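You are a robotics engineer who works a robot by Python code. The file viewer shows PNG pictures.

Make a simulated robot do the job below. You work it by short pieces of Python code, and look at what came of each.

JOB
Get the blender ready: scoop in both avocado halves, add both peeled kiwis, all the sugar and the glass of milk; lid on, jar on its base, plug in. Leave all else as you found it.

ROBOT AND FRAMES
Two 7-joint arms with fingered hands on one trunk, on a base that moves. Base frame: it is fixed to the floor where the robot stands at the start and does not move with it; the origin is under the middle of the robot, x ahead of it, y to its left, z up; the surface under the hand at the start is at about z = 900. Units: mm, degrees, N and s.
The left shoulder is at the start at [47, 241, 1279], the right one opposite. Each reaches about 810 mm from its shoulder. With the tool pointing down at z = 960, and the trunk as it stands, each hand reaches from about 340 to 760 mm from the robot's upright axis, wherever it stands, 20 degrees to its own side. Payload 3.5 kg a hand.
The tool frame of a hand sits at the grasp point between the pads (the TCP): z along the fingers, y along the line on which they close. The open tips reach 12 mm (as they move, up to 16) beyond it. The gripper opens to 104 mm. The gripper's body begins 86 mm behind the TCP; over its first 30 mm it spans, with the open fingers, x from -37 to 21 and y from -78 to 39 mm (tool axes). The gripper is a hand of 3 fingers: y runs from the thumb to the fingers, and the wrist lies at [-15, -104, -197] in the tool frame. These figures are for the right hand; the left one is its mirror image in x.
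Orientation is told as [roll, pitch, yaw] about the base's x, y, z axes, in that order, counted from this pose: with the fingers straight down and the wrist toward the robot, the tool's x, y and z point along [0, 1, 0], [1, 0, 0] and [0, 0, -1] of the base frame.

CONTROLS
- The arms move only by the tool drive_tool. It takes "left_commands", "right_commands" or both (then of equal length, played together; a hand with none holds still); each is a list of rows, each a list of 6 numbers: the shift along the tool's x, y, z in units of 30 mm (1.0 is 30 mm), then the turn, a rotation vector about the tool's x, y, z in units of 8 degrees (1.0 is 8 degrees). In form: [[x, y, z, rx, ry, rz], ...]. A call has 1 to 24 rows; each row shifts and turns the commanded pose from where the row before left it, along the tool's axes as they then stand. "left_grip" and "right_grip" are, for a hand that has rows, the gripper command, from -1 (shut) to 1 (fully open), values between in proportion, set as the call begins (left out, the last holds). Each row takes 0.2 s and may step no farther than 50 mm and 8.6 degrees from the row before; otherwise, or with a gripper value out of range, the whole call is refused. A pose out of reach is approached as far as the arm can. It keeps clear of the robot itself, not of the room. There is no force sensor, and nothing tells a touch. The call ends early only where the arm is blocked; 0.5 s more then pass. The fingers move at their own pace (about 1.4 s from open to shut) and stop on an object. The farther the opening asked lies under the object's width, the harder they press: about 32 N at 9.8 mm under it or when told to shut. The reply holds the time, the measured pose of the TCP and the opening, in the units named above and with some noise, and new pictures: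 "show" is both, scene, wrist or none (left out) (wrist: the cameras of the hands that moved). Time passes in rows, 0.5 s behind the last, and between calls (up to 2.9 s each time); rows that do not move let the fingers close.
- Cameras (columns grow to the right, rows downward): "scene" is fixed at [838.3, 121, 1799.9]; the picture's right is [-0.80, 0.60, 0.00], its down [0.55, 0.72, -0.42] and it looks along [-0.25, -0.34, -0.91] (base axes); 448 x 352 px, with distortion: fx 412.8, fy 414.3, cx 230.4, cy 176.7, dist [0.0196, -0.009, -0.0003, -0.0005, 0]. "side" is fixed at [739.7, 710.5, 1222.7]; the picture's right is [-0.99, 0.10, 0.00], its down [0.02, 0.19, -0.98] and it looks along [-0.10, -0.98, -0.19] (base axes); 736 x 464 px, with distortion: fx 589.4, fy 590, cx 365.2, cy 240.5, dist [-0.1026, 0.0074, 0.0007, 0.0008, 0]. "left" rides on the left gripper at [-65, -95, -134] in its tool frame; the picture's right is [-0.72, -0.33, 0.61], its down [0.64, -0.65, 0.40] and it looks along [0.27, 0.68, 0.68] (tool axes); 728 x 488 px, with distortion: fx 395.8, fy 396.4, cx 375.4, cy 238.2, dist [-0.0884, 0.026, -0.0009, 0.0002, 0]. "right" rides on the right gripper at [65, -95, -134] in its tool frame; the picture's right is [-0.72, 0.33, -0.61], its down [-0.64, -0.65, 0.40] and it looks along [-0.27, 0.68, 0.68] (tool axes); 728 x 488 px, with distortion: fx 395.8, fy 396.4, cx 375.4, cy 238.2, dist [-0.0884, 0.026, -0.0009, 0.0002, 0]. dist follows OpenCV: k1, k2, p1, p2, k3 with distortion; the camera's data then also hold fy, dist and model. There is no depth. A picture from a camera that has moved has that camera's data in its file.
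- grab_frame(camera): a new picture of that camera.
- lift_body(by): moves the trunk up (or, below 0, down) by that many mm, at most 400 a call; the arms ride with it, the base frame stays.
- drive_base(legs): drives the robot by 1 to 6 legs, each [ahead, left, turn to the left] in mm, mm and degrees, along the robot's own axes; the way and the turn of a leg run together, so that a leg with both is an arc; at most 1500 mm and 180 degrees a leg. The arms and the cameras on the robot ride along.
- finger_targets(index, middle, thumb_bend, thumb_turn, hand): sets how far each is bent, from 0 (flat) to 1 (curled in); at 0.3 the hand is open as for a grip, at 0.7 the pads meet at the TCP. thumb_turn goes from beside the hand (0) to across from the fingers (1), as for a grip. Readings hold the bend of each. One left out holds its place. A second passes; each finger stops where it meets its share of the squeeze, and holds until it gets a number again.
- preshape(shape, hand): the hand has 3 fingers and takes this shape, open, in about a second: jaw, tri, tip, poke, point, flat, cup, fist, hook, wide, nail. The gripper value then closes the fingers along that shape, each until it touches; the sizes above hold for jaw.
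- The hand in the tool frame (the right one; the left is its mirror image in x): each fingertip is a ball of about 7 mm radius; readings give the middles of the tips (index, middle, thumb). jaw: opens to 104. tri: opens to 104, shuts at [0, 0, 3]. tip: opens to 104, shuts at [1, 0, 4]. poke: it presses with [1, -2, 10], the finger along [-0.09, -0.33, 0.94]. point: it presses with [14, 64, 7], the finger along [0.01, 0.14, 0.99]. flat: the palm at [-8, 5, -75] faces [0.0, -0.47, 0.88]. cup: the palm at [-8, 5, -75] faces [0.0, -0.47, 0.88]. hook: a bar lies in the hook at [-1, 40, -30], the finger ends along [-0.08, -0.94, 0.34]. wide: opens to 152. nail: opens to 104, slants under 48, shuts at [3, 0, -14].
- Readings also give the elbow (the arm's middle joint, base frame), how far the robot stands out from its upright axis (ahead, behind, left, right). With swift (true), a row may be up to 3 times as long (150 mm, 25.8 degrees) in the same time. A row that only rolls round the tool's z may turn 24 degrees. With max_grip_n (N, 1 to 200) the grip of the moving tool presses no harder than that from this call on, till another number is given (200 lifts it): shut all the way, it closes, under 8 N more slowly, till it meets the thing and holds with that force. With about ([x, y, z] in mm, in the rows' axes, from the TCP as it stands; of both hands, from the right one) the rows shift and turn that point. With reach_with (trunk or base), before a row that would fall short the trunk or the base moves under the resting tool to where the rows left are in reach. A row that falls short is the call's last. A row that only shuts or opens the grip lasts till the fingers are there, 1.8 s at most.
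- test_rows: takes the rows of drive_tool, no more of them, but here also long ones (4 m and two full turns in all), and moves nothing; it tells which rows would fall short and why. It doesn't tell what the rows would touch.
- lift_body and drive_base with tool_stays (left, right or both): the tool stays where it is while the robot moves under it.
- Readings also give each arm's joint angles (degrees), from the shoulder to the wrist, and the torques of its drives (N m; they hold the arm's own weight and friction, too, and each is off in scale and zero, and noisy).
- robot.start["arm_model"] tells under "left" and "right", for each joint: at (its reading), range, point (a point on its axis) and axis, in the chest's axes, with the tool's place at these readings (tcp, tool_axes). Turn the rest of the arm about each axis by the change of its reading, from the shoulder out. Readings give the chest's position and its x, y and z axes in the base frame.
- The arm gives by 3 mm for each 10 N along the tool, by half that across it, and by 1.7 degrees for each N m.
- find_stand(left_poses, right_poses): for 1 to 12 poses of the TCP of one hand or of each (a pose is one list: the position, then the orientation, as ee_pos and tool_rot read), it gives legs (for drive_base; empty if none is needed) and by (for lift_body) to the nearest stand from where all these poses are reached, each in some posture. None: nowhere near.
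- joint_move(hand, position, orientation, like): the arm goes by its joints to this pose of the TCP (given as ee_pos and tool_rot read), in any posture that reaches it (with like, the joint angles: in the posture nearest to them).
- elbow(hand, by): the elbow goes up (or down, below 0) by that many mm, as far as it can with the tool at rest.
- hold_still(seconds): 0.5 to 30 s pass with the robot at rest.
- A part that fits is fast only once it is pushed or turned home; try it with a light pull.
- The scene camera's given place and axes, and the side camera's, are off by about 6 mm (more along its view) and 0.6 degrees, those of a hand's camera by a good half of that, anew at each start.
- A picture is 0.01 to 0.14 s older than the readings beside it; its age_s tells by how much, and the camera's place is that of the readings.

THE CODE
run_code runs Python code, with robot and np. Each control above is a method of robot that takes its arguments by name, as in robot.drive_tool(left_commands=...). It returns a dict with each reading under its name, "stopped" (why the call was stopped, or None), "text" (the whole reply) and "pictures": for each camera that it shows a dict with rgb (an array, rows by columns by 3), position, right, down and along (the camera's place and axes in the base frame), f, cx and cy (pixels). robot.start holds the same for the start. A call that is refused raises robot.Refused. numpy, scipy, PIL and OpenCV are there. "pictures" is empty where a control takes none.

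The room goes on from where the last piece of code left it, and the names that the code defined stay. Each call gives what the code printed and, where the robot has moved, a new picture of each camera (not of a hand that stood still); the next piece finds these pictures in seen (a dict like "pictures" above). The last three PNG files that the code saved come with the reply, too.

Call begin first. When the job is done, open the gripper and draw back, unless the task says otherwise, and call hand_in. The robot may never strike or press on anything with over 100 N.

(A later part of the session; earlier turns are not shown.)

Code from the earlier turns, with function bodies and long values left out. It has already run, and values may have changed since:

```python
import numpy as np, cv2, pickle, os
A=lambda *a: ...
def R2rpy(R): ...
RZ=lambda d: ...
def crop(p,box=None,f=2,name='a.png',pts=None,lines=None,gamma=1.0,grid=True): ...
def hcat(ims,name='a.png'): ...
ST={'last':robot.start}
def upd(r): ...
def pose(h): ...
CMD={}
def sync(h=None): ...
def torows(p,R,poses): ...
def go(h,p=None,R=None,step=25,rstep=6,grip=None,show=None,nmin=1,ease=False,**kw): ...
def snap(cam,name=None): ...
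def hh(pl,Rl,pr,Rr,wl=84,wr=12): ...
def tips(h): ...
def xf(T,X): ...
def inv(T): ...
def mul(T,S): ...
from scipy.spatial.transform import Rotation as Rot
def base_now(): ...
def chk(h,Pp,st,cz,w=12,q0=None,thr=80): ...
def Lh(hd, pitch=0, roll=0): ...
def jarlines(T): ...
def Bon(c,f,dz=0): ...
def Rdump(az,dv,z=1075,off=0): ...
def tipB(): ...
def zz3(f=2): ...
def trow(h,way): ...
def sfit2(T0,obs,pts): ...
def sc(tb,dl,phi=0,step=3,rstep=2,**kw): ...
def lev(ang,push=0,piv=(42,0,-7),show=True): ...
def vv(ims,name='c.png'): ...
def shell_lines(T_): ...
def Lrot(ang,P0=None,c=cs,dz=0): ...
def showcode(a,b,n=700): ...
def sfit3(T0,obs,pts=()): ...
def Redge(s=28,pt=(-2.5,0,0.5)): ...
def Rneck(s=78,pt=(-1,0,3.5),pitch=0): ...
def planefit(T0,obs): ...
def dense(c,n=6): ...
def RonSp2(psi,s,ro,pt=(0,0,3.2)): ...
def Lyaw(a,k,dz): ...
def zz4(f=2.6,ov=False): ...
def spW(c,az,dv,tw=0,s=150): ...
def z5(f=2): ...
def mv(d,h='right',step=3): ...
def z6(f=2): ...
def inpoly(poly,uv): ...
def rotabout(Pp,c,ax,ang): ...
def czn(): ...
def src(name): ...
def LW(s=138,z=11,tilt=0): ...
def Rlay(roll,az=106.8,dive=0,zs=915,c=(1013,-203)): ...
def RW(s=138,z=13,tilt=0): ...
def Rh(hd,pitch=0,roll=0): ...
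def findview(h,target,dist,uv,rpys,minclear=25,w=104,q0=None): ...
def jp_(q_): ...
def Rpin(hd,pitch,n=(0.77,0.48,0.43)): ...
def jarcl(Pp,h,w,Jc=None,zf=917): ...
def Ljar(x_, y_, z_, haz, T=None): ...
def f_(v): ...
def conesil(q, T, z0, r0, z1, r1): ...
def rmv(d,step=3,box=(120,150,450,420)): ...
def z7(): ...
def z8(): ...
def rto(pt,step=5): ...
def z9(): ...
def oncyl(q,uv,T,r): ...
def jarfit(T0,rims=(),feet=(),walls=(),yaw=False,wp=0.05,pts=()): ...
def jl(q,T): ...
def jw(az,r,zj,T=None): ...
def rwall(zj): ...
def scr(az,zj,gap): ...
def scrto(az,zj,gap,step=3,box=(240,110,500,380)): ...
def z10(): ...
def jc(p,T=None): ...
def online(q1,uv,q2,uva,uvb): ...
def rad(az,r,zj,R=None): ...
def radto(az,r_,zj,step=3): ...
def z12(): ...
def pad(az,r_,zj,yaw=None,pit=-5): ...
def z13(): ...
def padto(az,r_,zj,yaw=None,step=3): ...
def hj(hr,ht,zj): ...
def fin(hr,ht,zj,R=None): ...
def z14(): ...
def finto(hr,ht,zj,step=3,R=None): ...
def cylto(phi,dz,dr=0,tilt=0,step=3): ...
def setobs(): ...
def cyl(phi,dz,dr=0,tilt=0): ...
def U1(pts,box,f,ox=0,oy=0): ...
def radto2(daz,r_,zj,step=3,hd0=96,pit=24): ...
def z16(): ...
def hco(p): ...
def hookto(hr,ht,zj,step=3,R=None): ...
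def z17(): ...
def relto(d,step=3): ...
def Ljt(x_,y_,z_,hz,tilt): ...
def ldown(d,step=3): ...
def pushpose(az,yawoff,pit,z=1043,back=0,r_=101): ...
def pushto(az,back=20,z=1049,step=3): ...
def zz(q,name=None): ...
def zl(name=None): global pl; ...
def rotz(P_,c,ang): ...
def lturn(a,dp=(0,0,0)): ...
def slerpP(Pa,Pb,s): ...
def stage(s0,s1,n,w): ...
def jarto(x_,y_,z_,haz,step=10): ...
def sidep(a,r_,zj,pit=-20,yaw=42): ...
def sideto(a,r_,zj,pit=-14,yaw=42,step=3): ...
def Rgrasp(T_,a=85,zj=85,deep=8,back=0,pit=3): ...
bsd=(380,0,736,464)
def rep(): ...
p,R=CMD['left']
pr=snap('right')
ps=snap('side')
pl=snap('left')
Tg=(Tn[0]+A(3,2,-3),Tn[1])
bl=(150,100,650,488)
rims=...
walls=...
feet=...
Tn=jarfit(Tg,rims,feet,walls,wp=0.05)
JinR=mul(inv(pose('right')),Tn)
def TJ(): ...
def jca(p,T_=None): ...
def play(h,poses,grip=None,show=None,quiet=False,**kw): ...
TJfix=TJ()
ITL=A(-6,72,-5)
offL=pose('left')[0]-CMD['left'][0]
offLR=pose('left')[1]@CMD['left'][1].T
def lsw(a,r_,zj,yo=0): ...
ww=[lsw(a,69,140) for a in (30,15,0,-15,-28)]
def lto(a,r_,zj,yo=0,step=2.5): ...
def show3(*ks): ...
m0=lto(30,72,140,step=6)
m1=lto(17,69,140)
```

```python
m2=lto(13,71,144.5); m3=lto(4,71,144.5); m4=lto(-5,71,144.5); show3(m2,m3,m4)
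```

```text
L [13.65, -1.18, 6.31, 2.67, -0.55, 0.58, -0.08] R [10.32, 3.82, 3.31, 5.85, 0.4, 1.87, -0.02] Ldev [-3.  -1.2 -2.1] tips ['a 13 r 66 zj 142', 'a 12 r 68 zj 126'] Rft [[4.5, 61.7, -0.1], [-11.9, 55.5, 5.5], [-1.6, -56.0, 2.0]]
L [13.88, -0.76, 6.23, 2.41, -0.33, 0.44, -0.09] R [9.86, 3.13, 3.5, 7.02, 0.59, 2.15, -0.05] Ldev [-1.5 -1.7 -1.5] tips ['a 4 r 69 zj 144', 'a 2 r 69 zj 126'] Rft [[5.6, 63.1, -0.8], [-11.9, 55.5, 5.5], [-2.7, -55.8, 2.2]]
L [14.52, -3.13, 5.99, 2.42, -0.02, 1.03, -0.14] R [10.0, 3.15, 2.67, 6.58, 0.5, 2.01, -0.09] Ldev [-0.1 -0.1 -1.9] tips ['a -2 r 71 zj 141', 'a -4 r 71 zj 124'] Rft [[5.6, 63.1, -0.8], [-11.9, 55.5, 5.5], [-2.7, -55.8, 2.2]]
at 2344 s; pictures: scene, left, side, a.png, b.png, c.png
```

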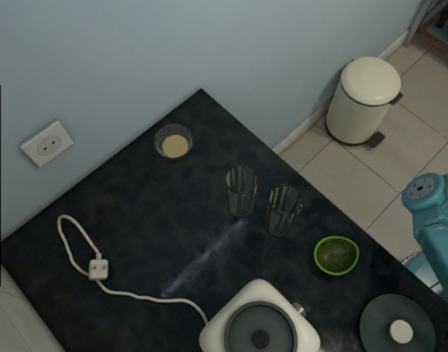

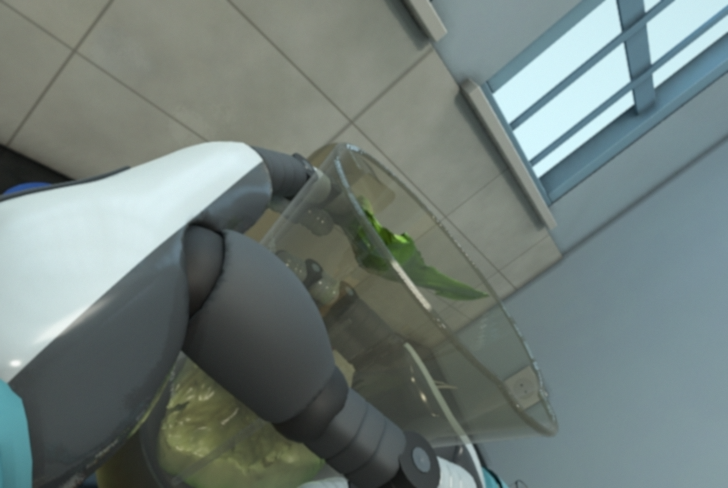

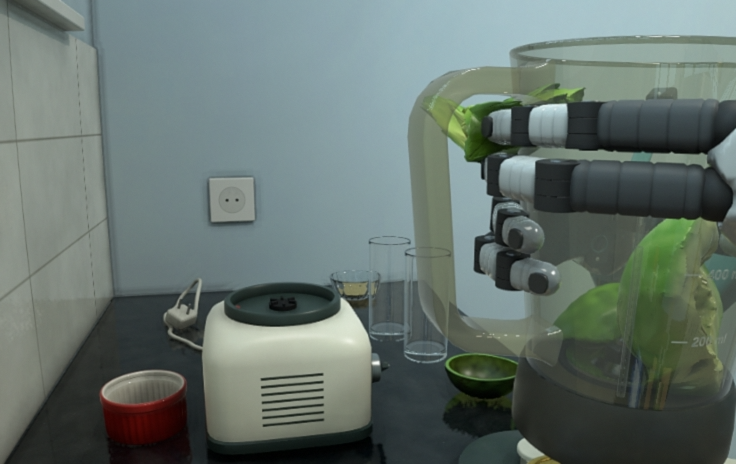

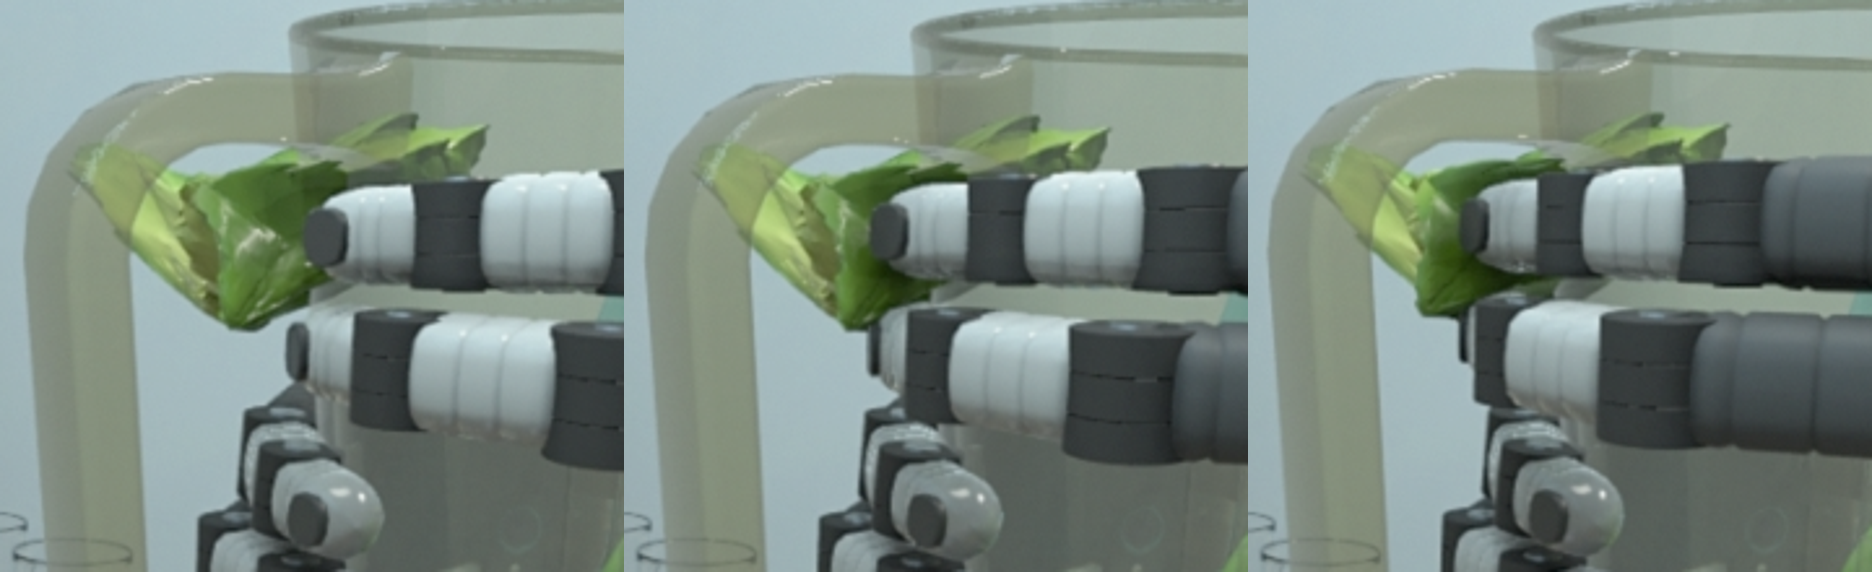

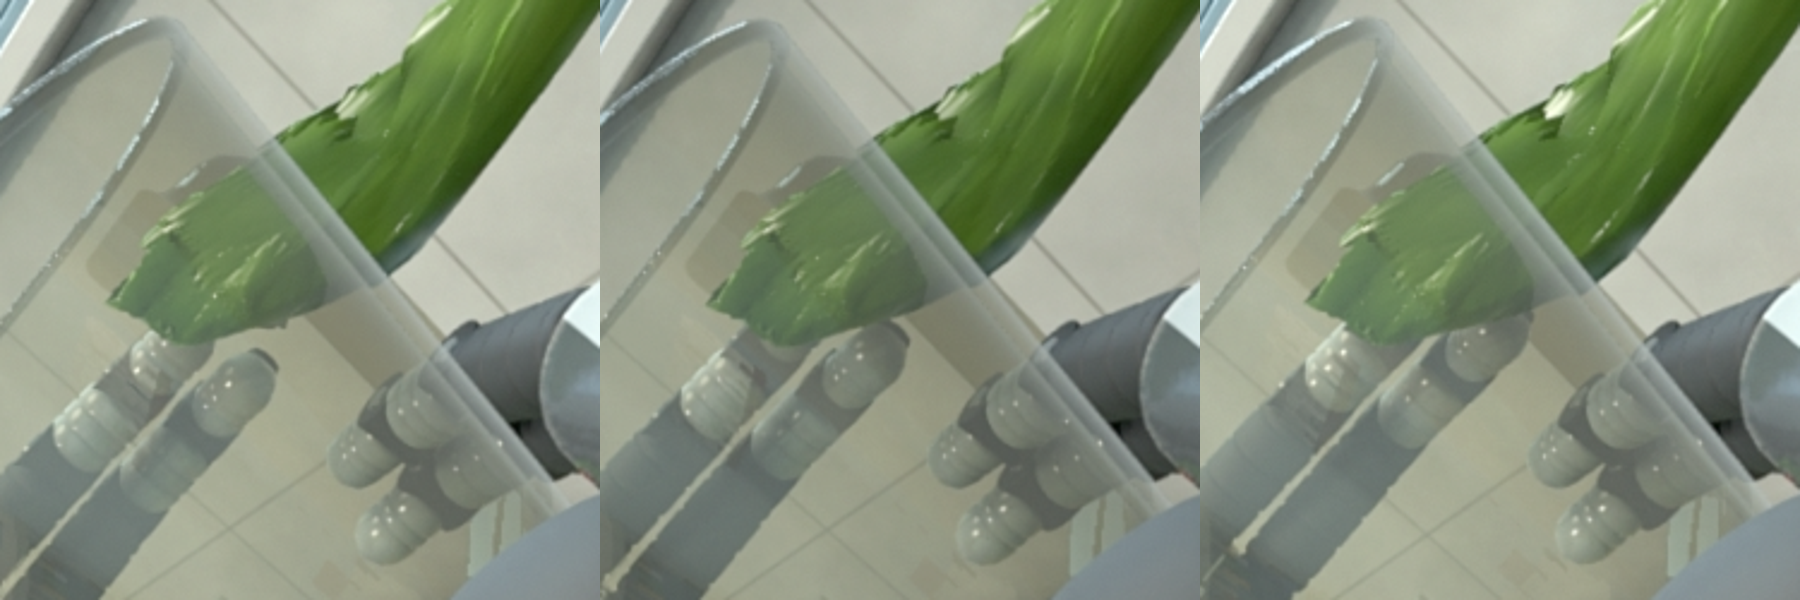

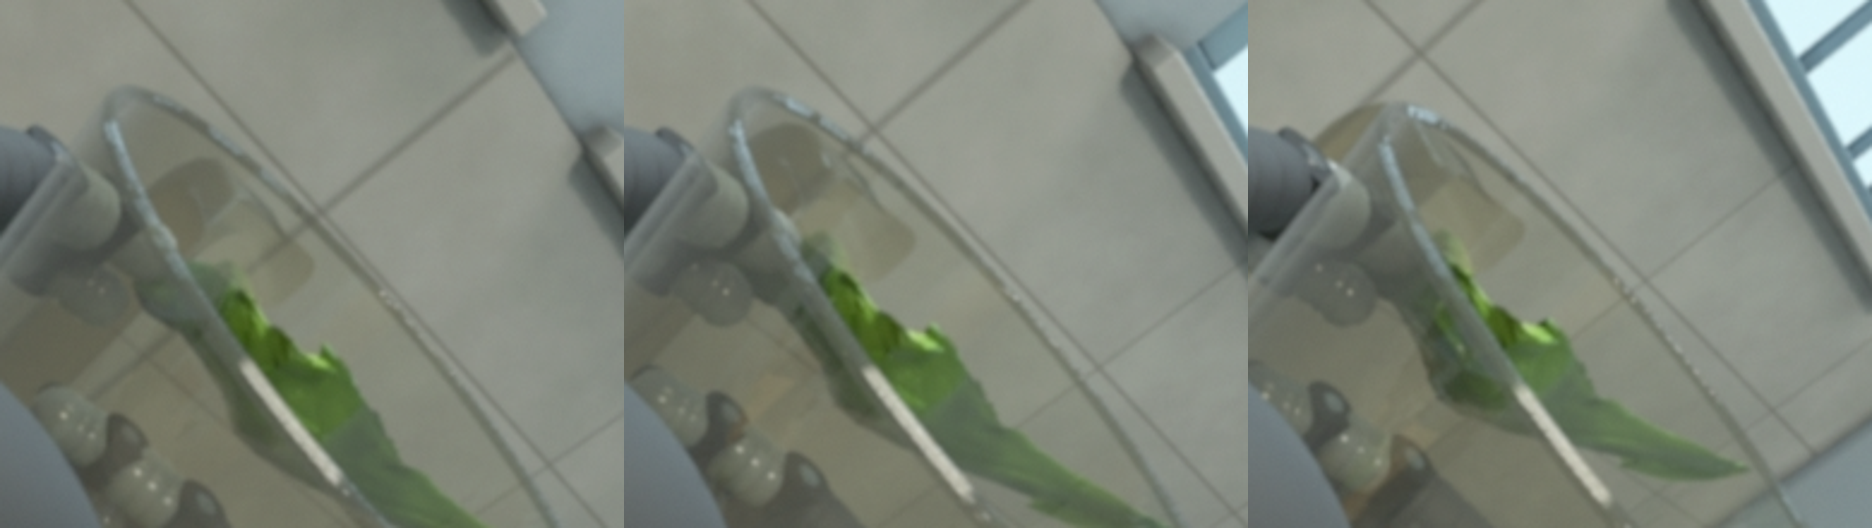

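```python
m5=lto(-12,71,146); m6=lto(-19,71,146); m7=lto(-26,71,146); show3(m5,m6,m7)
```

```text
L [14.93, -3.98, 6.74, 2.67, -0.03, 1.32, -0.18] R [9.69, 2.45, 2.19, 6.43, 0.53, 1.68, -0.05] Ldev [-0.4  3.1 -1.5] tips ['a -6 r 71 zj 142', 'a -7 r 70 zj 125'] Rft [[5.6, 63.1, -0.8], [-11.2, 57.6, 5.3], [-2.7, -55.8, 2.2]]
L [15.5, -4.84, 6.94, 3.07, -0.09, 1.74, -0.19] R [9.5, 2.5, 1.97, 5.83, 0.6, 1.51, -0.09] Ldev [ 2.   3.1 -1.1] tips ['a -11 r 72 zj 143', 'a -13 r 71 zj 126'] Rft [[5.6, 63.1, -0.8], [-11.2, 57.6, 5.3], [-0.5, -56.2, 1.9]]
L [15.48, -6.75, 7.18, 3.97, -0.27, 2.03, -0.28] R [9.79, 2.4, 1.35, 5.84, 0.61, 1.39, -0.01] Ldev [ 3.4  4.8 -2. ] tips ['a -15 r 74 zj 143', 'a -17 r 73 zj 126'] Rft [[5.6, 63.1, -0.8], [-10.1, 57.0, 5.1], [-0.5, -56.2, 1.9]]
at 2347 s; pictures: scene, left, side, a.png, b.png, c.png
```

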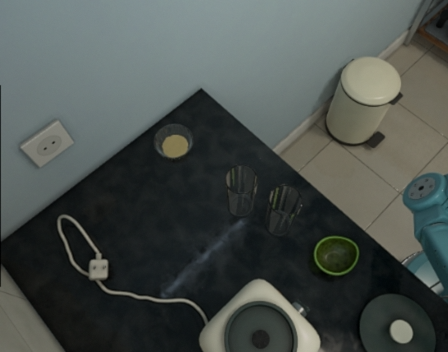

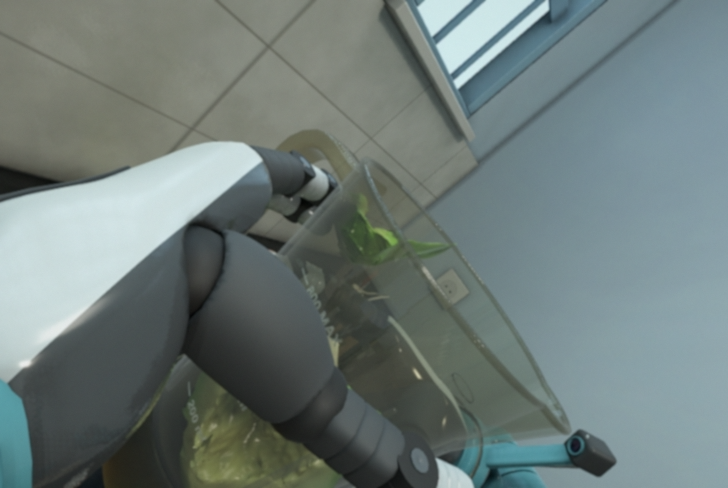

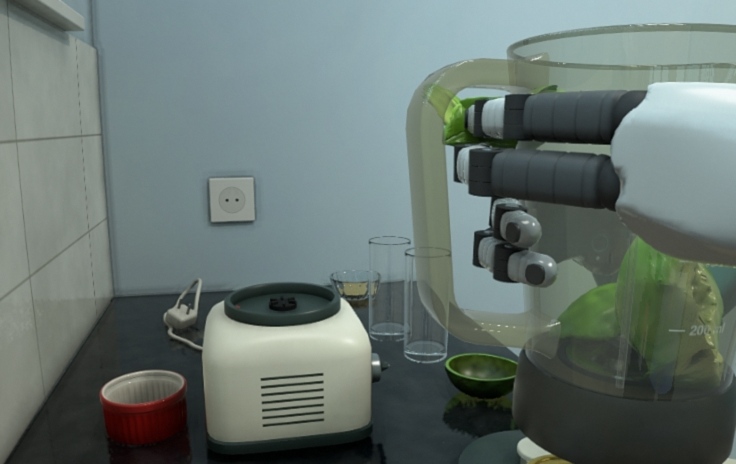

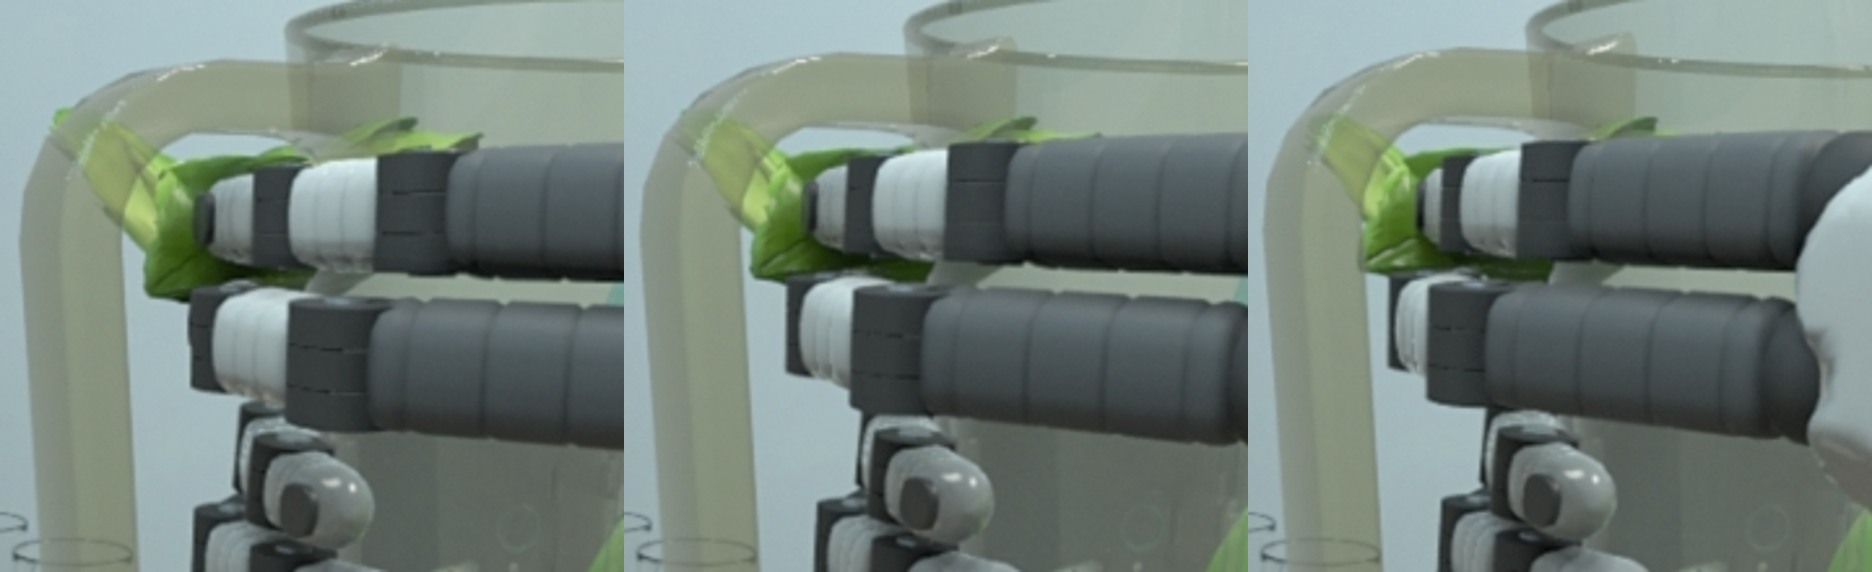

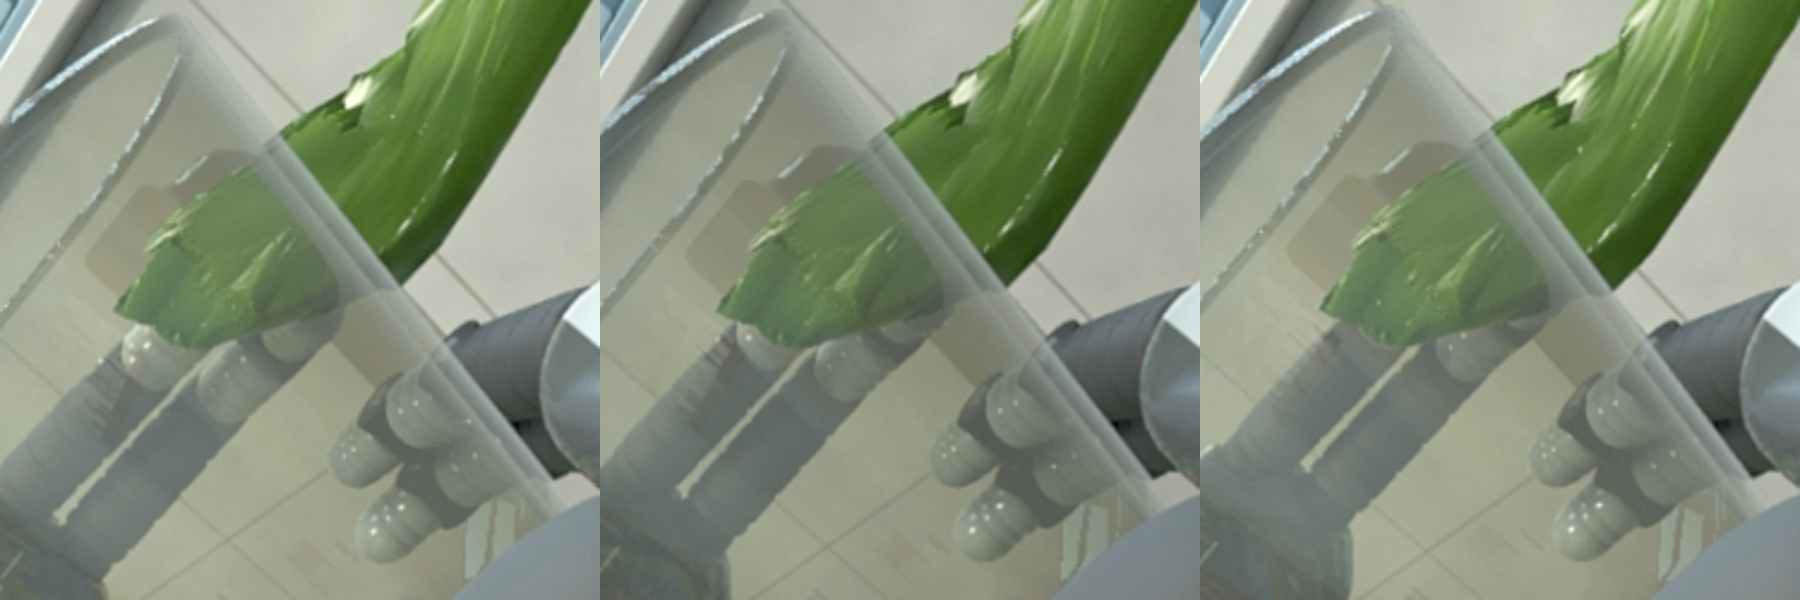

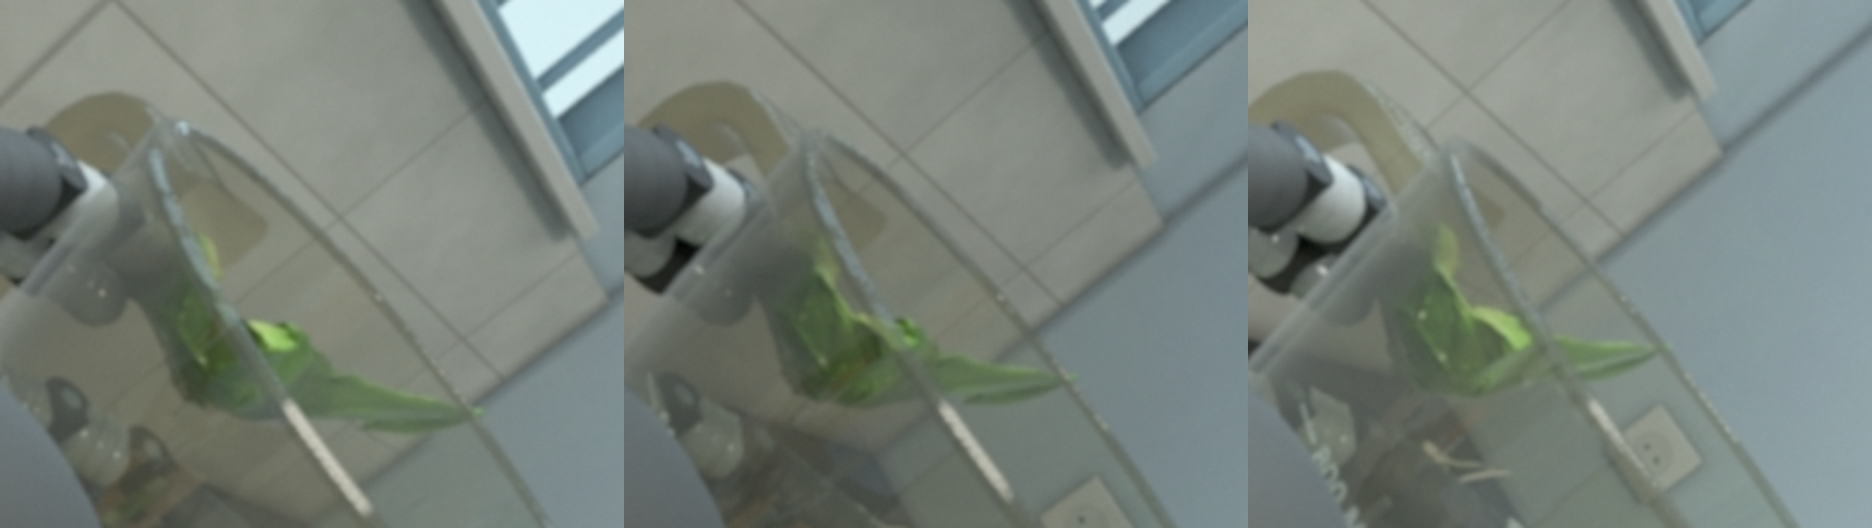

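```python
m8=lto(-33,69,147); robot.hold_still(seconds=2)
m9=lto(-10,71,146,step=4); m10=lto(22,73,143,step=5); show3(m8,m9,m10)
```

```text
L [15.4, -8.12, 6.25, 5.47, -0.35, 2.63, -0.3] R [9.78, 2.65, 1.14, 5.12, 0.5, 1.3, -0.03] Ldev [ 4.9  6.1 -1.2] tips ['a -18 r 72 zj 144', 'a -20 r 72 zj 126'] Rft [[5.6, 63.1, -0.8], [-10.1, 57.0, 5.1], [-1.1, -56.2, 2.0]]
L [14.18, -2.05, 6.62, 2.88, -0.19, 1.05, -0.2] R [10.61, 3.55, 2.65, 6.4, 0.63, 1.87, -0.05] Ldev [ 0.7  1.1 -1.4] tips ['a -7 r 68 zj 142', 'a -8 r 70 zj 126'] Rft [[6.2, 61.9, -1.4], [-11.3, 56.0, 5.5], [0.0, -55.3, 2.5]]
L [11.74, -3.6, 4.53, 3.08, -0.51, 0.55, -0.14] R [10.37, 3.37, 2.71, 6.87, 0.65, 2.15, -0.18] Ldev [-1.1 -1.2 -0.2] tips ['a 24 r 70 zj 140', 'a 22 r 70 zj 124'] Rft [[5.6, 62.5, -1.6], [-11.3, 56.0, 5.5], [-2.1, -55.5, 2.5]]
at 2356 s; pictures: scene, left, side, a.png, b.png, c.png
```

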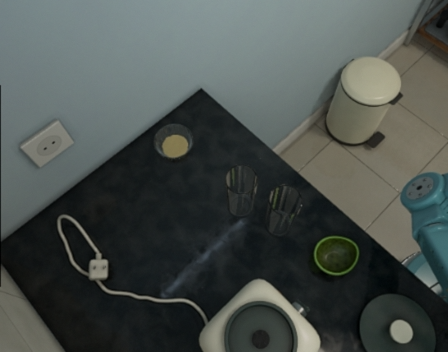

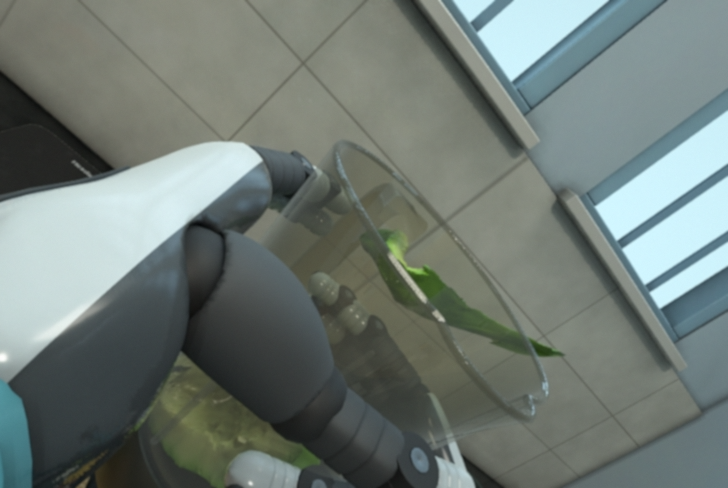

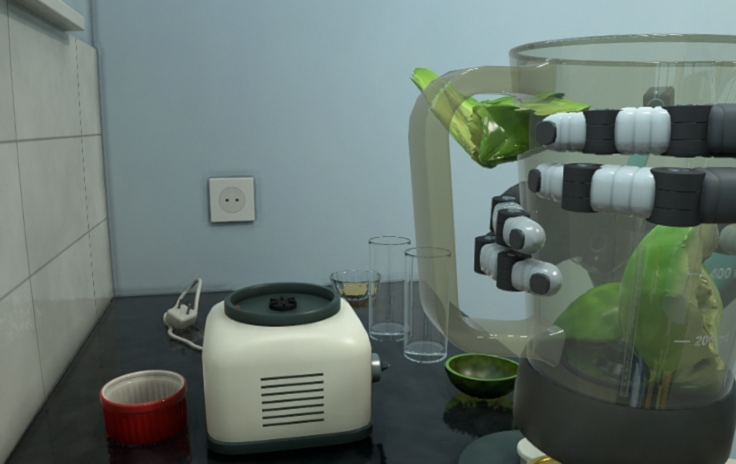

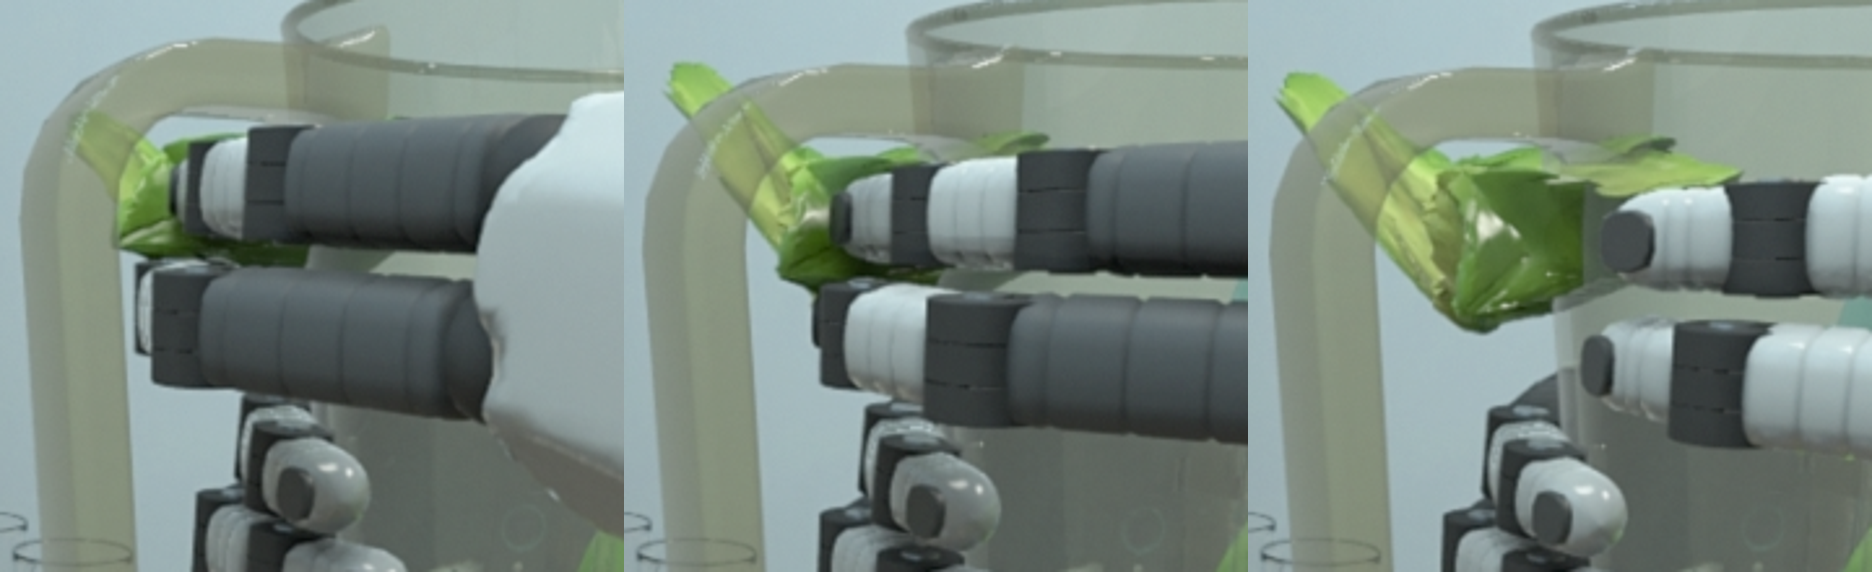

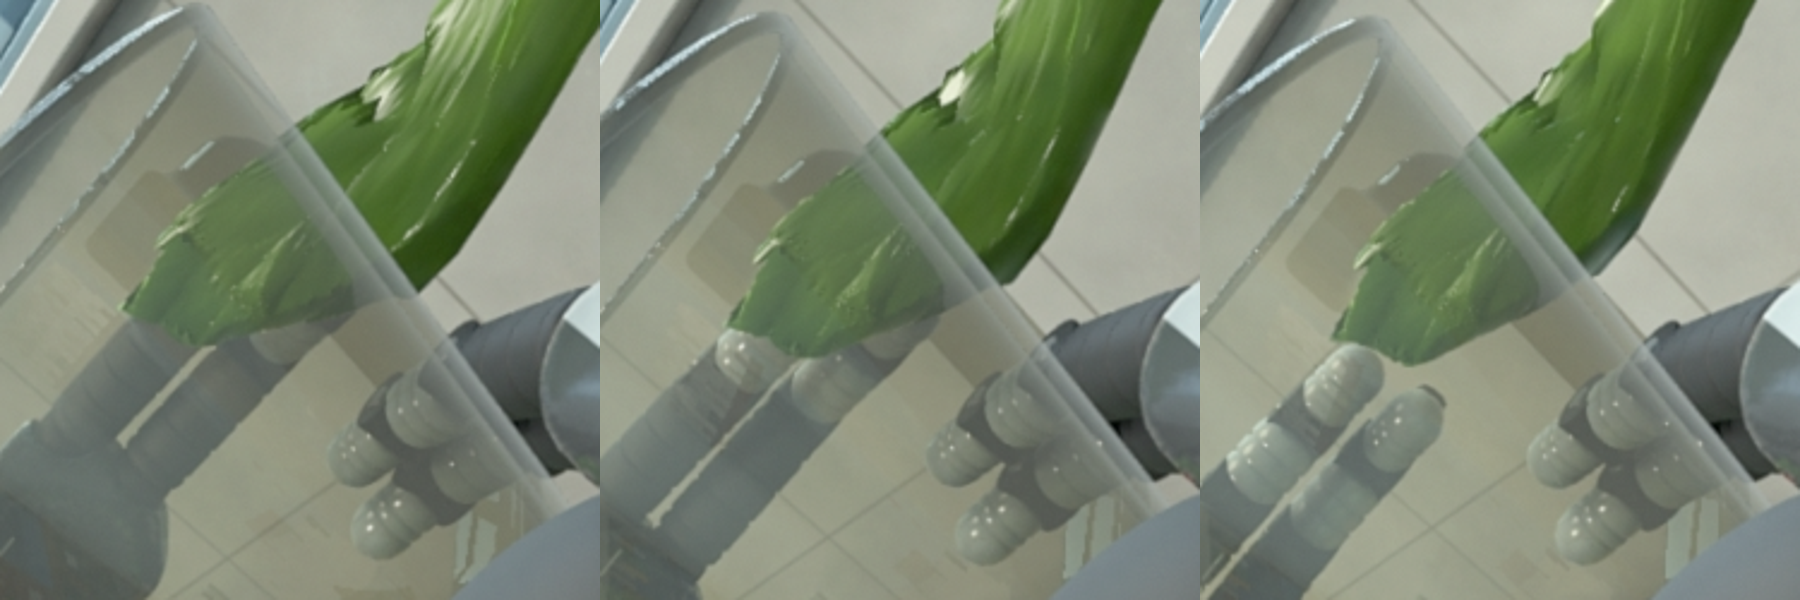

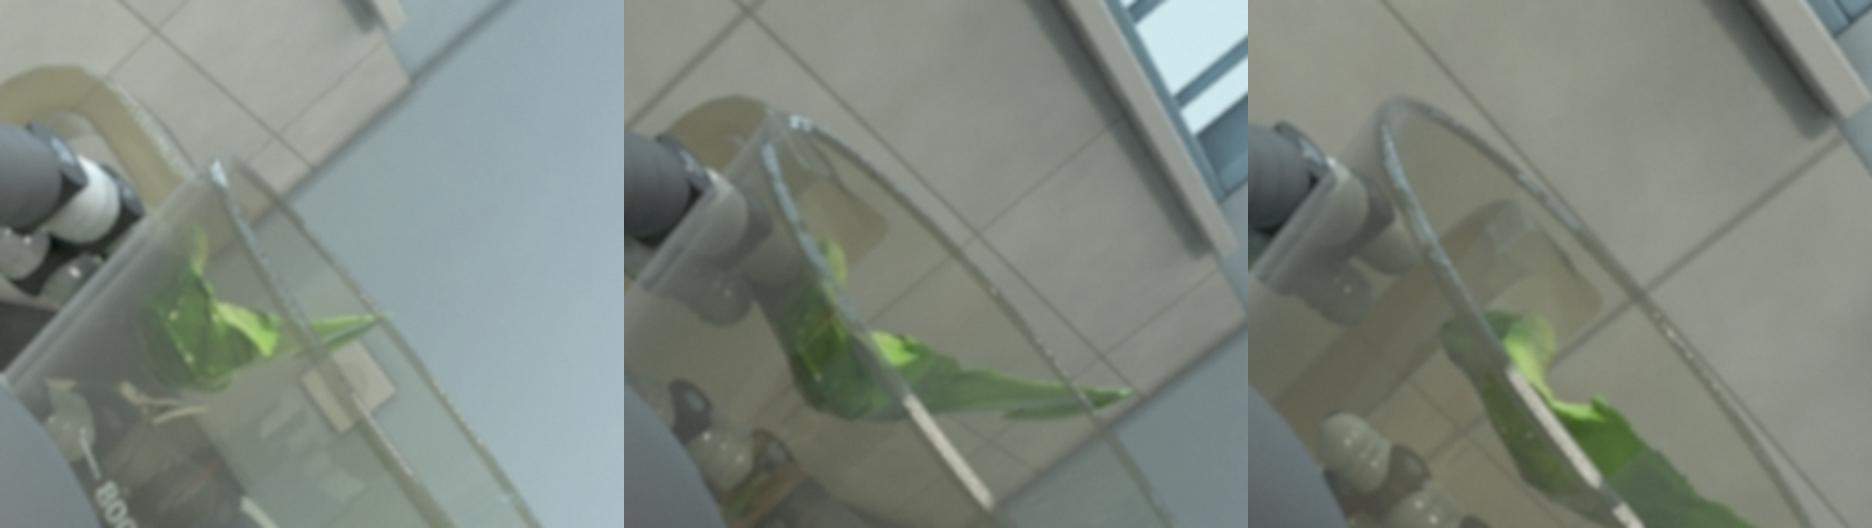

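```python
def lsw(a,r_,zj,yo=0,sl=0):
    Rj=TJfix[1]@RZ(180+a); R=Rj@Lh(-90+yo,-sl); return (TJfix[0]+Rj@A(r_,0,zj)-R@ITL,R)
def lto(a,r_,zj,yo=0,sl=0,step=2.5):
    P_=lsw(a,r_,zj,yo,sl); go('left',P_[0]-offL,offLR.T@P_[1],step=step,rstep=2.5,quiet=True); r=ST['last']
    print('L',r['left_joint torques'],'R',r['right_joint torques'],'Ldev',(pose('left')[0]-P_[0]).round(1),'tips',[jca(t) for t in tips('left')[:2]],'Rft',r['right_fingertips'])
    q=snap('side'); q2=snap('right'); q3=snap('left')
    return crop(q,(400,20,640,240),2.6,None,gamma=0.8,grid=False),crop(q2,(250,0,500,250),2.4,None,gamma=0.8,grid=False),crop(q3,(280,100,540,320),2.4,None,gamma=0.8,grid=False)
ww=[lsw(20,71,140,-6,20),lsw(-12,70,141,-6,20),lsw(-34,68,156,-3,20)]
for P_ in ww: print(P_[0].round(),R2rpy(P_[1]).round(),hh(*P_,*CMD['right'],130,104),jca(P_[0]+P_[1]@A(-22,5,-75)),chk('left',P_,base_now(),czn(),w=130,thr=60))
t_=trow('left',ww); print(t_); assert 'every row' in t_
n0=lto(18,71,140,-6,20,step=5); n1=lto(2,71,140,-6,20); n2=lto(-12,70,141,-6,20); show3(n0,n1,n2)
```

```text
[ 590.  475. 1214.] [-112.    2.   24.] (12, 'hand9', 'hand11') a 102 r 81 zj 129 ([41, 4, -52, 101, -21, -19, 155], 0.1, {'jar': (-19, 'hand5'), 'jarh': (0, 'hand8')})
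[ 590.  476. 1215.] [-113.    0.   -8.] (0, 'hand6', 'hand8') a 72 r 80 zj 130 ([70, 14, -77, 77, 20, 25, 153], 0.0, {'jar': (-18, 'hand5'), 'jarh': (-7, 'hand7')})
[ 587.  475. 1230.] [-113.   -1.  -27.] (6, 'hand5', 'hand8') a 54 r 75 zj 145 ([85, 4, -95, 51, 27, 57, 166], 0.2, {'jar': (-21, 'hand5'), 'jarh': (-4, 'hand6')})
every row is in reach
left fingertips at the last pose, as now bent (base frame): [[652.0, 450.0, 1236.0], [649.0, 442.0, 1221.0], [524.0, 514.0, 1228.0]]
L [10.62, -3.68, 3.87, 5.04, -0.18, 0.52, -0.02] R [10.15, 3.77, 3.9, 6.01, 0.36, 2.21, 0.02] Ldev [-0.8 -1.9 -1.7] tips ['a 18 r 71 zj 138', 'a 12 r 71 zj 123'] Rft [[5.6, 62.5, -1.6], [-11.7, 57.0, 4.6], [-2.6, -55.7, 2.6]]
L [13.02, -1.87, 4.81, 3.83, 0.03, 0.49, -0.1] R [9.94, 3.17, 4.06, 6.17, 0.35, 2.16, 0.07] Ldev [-1.  -0.8 -3. ] tips ['a 4 r 71 zj 137', 'a -3 r 71 zj 121'] Rft [[5.6, 62.5, -1.6], [-11.7, 56.4, 4.8], [-1.1, -55.3, 2.6]]
L [14.93, -4.16, 4.45, 5.08, -0.09, 1.09, -0.14] R [9.75, 2.83, 2.66, 6.12, 0.47, 1.81, 0.04] Ldev [ 0.4  1.8 -1.9] tips ['a -7 r 71 zj 137', 'a -13 r 68 zj 122'] Rft [[5.6, 62.5, -1.6], [-11.0, 55.3, 4.7], [-1.1, -55.3, 2.6]]
at 2362 s; pictures: scene, left, side, a.png, b.png, c.png
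```

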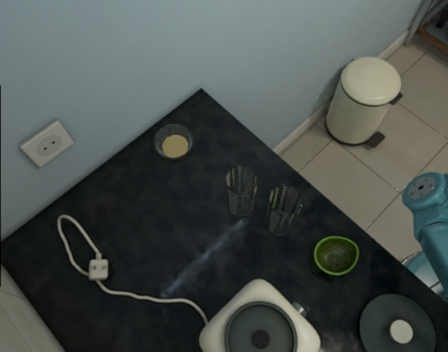

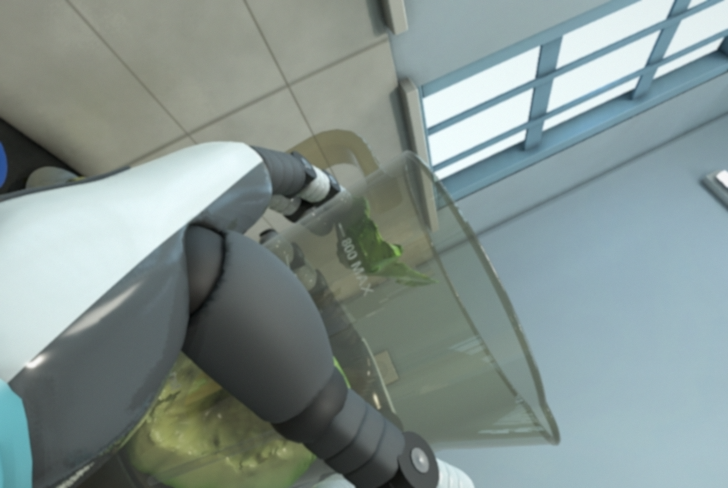

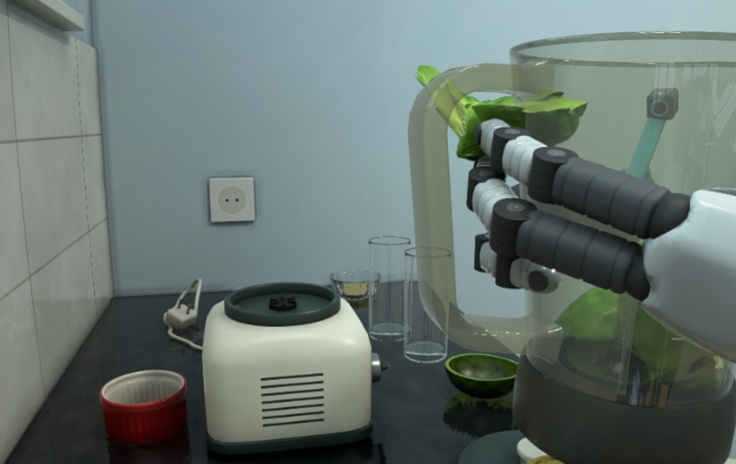

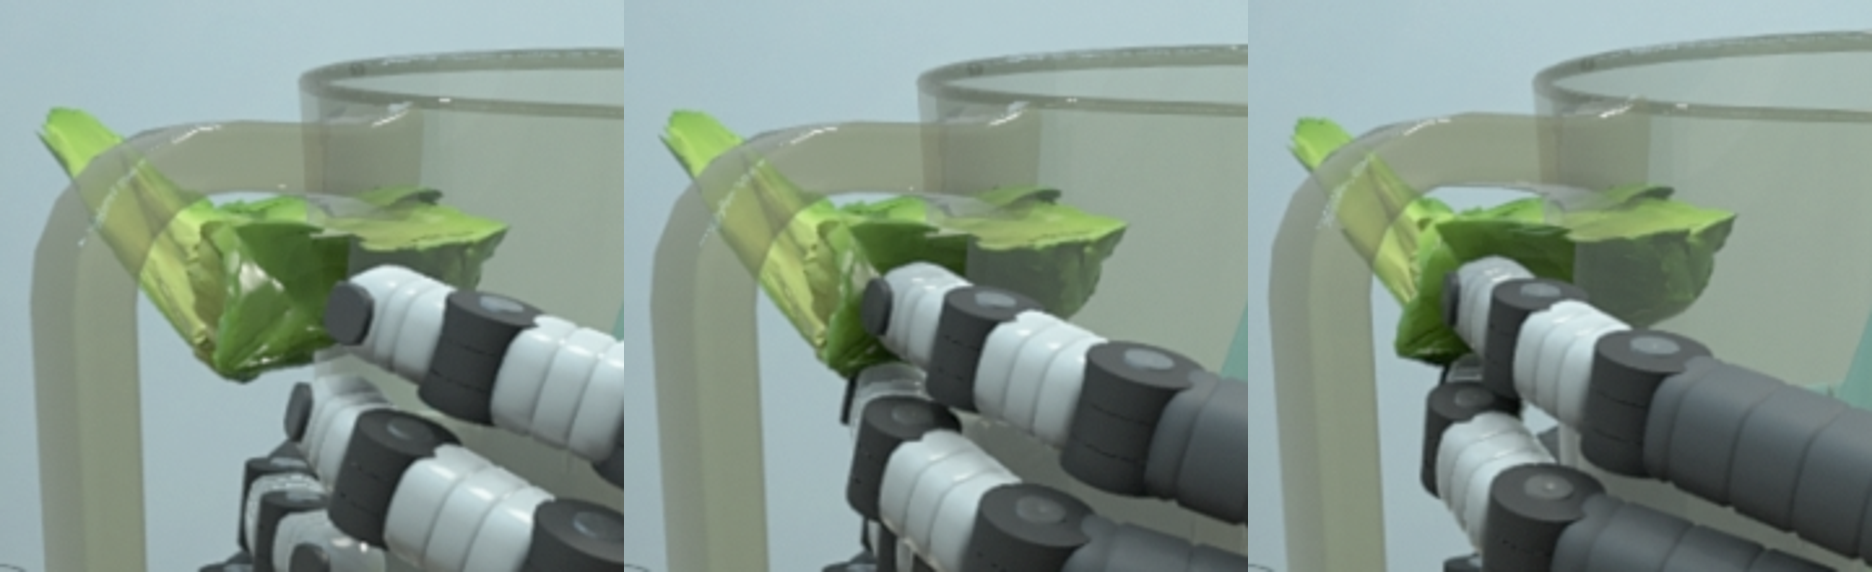

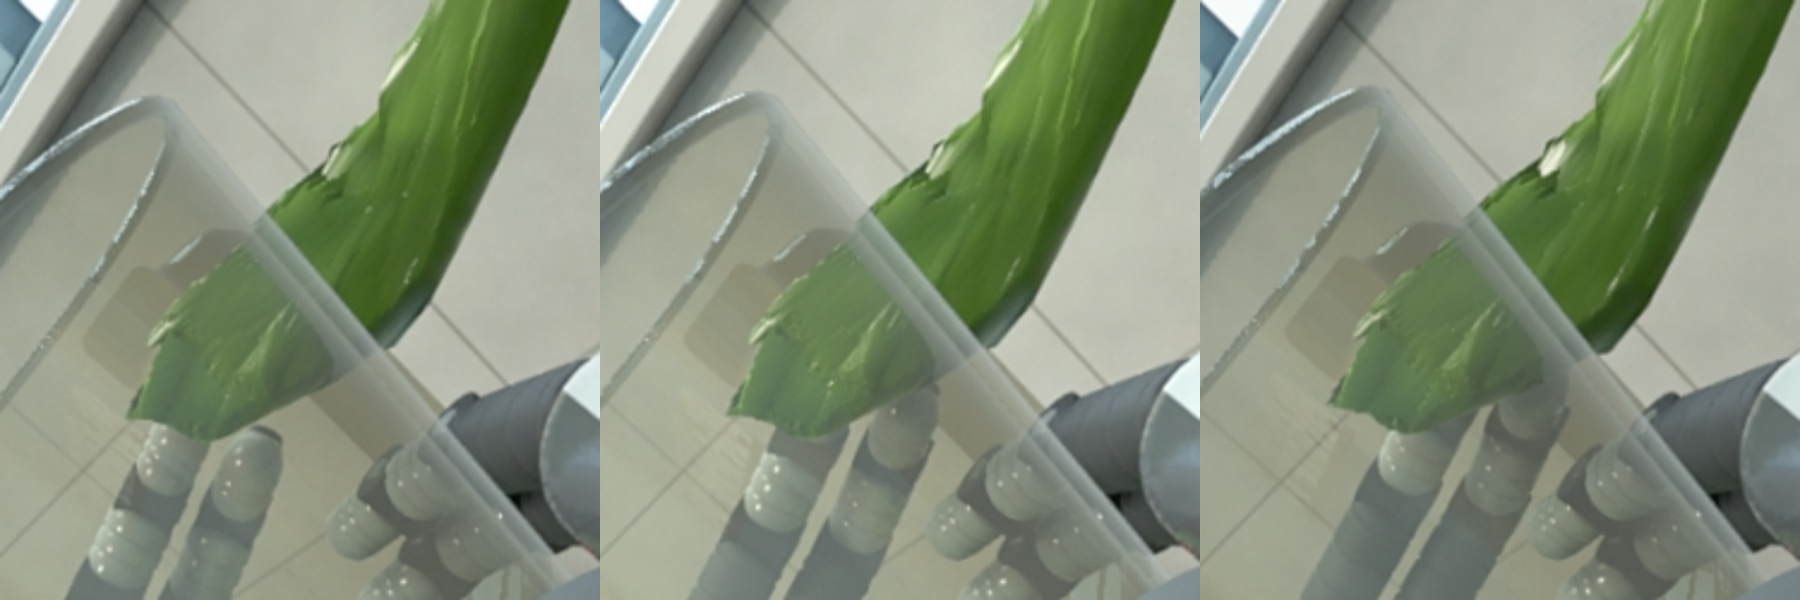

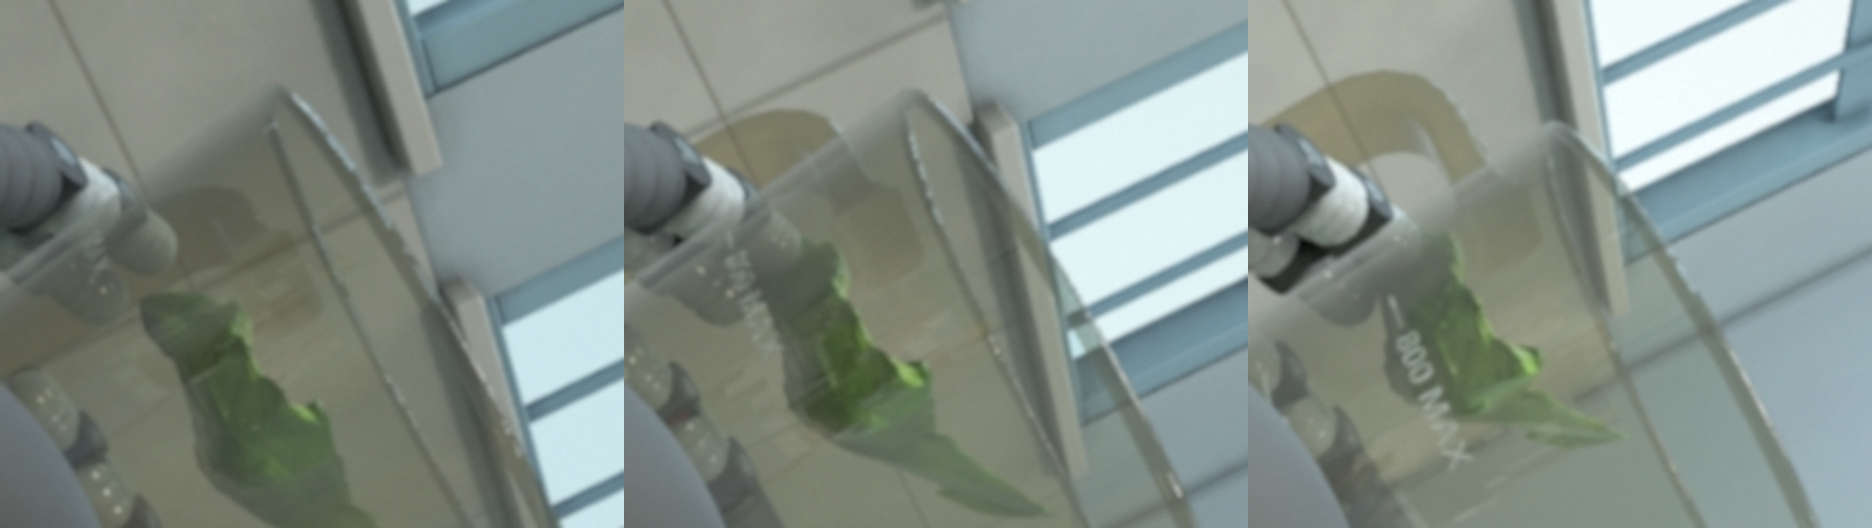

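```python
n3=lto(-24,69,143,-5,20); n4=lto(-32,68,150,-3,20); n5=lto(-35,68,158,-3,20); show3(n3,n4,n5)
```

```text
L [15.82, -6.91, 4.1, 5.5, -0.48, 1.92, -0.14] R [9.68, 2.51, 1.69, 5.56, 0.48, 1.52, 0.02] Ldev [ 3.   2.9 -3.1] tips ['a -15 r 73 zj 139', 'a -20 r 71 zj 122'] Rft [[6.2, 62.0, -0.6], [-11.0, 55.3, 4.7], [-1.1, -55.3, 2.6]]
L [16.69, -8.44, 4.6, 7.36, -0.57, 2.61, -0.2] R [9.0, 2.14, 1.33, 3.84, 0.42, 0.97, 0.17] Ldev [ 4.3  5.3 -2.7] tips ['a -18 r 71 zj 143', 'a -24 r 70 zj 128'] Rft [[6.2, 62.0, -0.6], [-9.7, 57.0, 5.1], [-2.5, -55.6, 2.2]]
L [17.68, -9.61, 5.15, 7.25, -0.29, 2.78, -0.21] R [8.78, 2.66, 0.73, 3.2, 0.53, 0.56, 0.25] Ldev [ 7.4  5.2 -3.8] tips ['a -19 r 73 zj 147', 'a -25 r 74 zj 131'] Rft [[6.4, 62.5, -0.3], [-9.2, 57.4, 5.5], [-2.5, -55.6, 2.2]]
at 2365 s; pictures: scene, right, left, side, a.png, b.png, c.png
```

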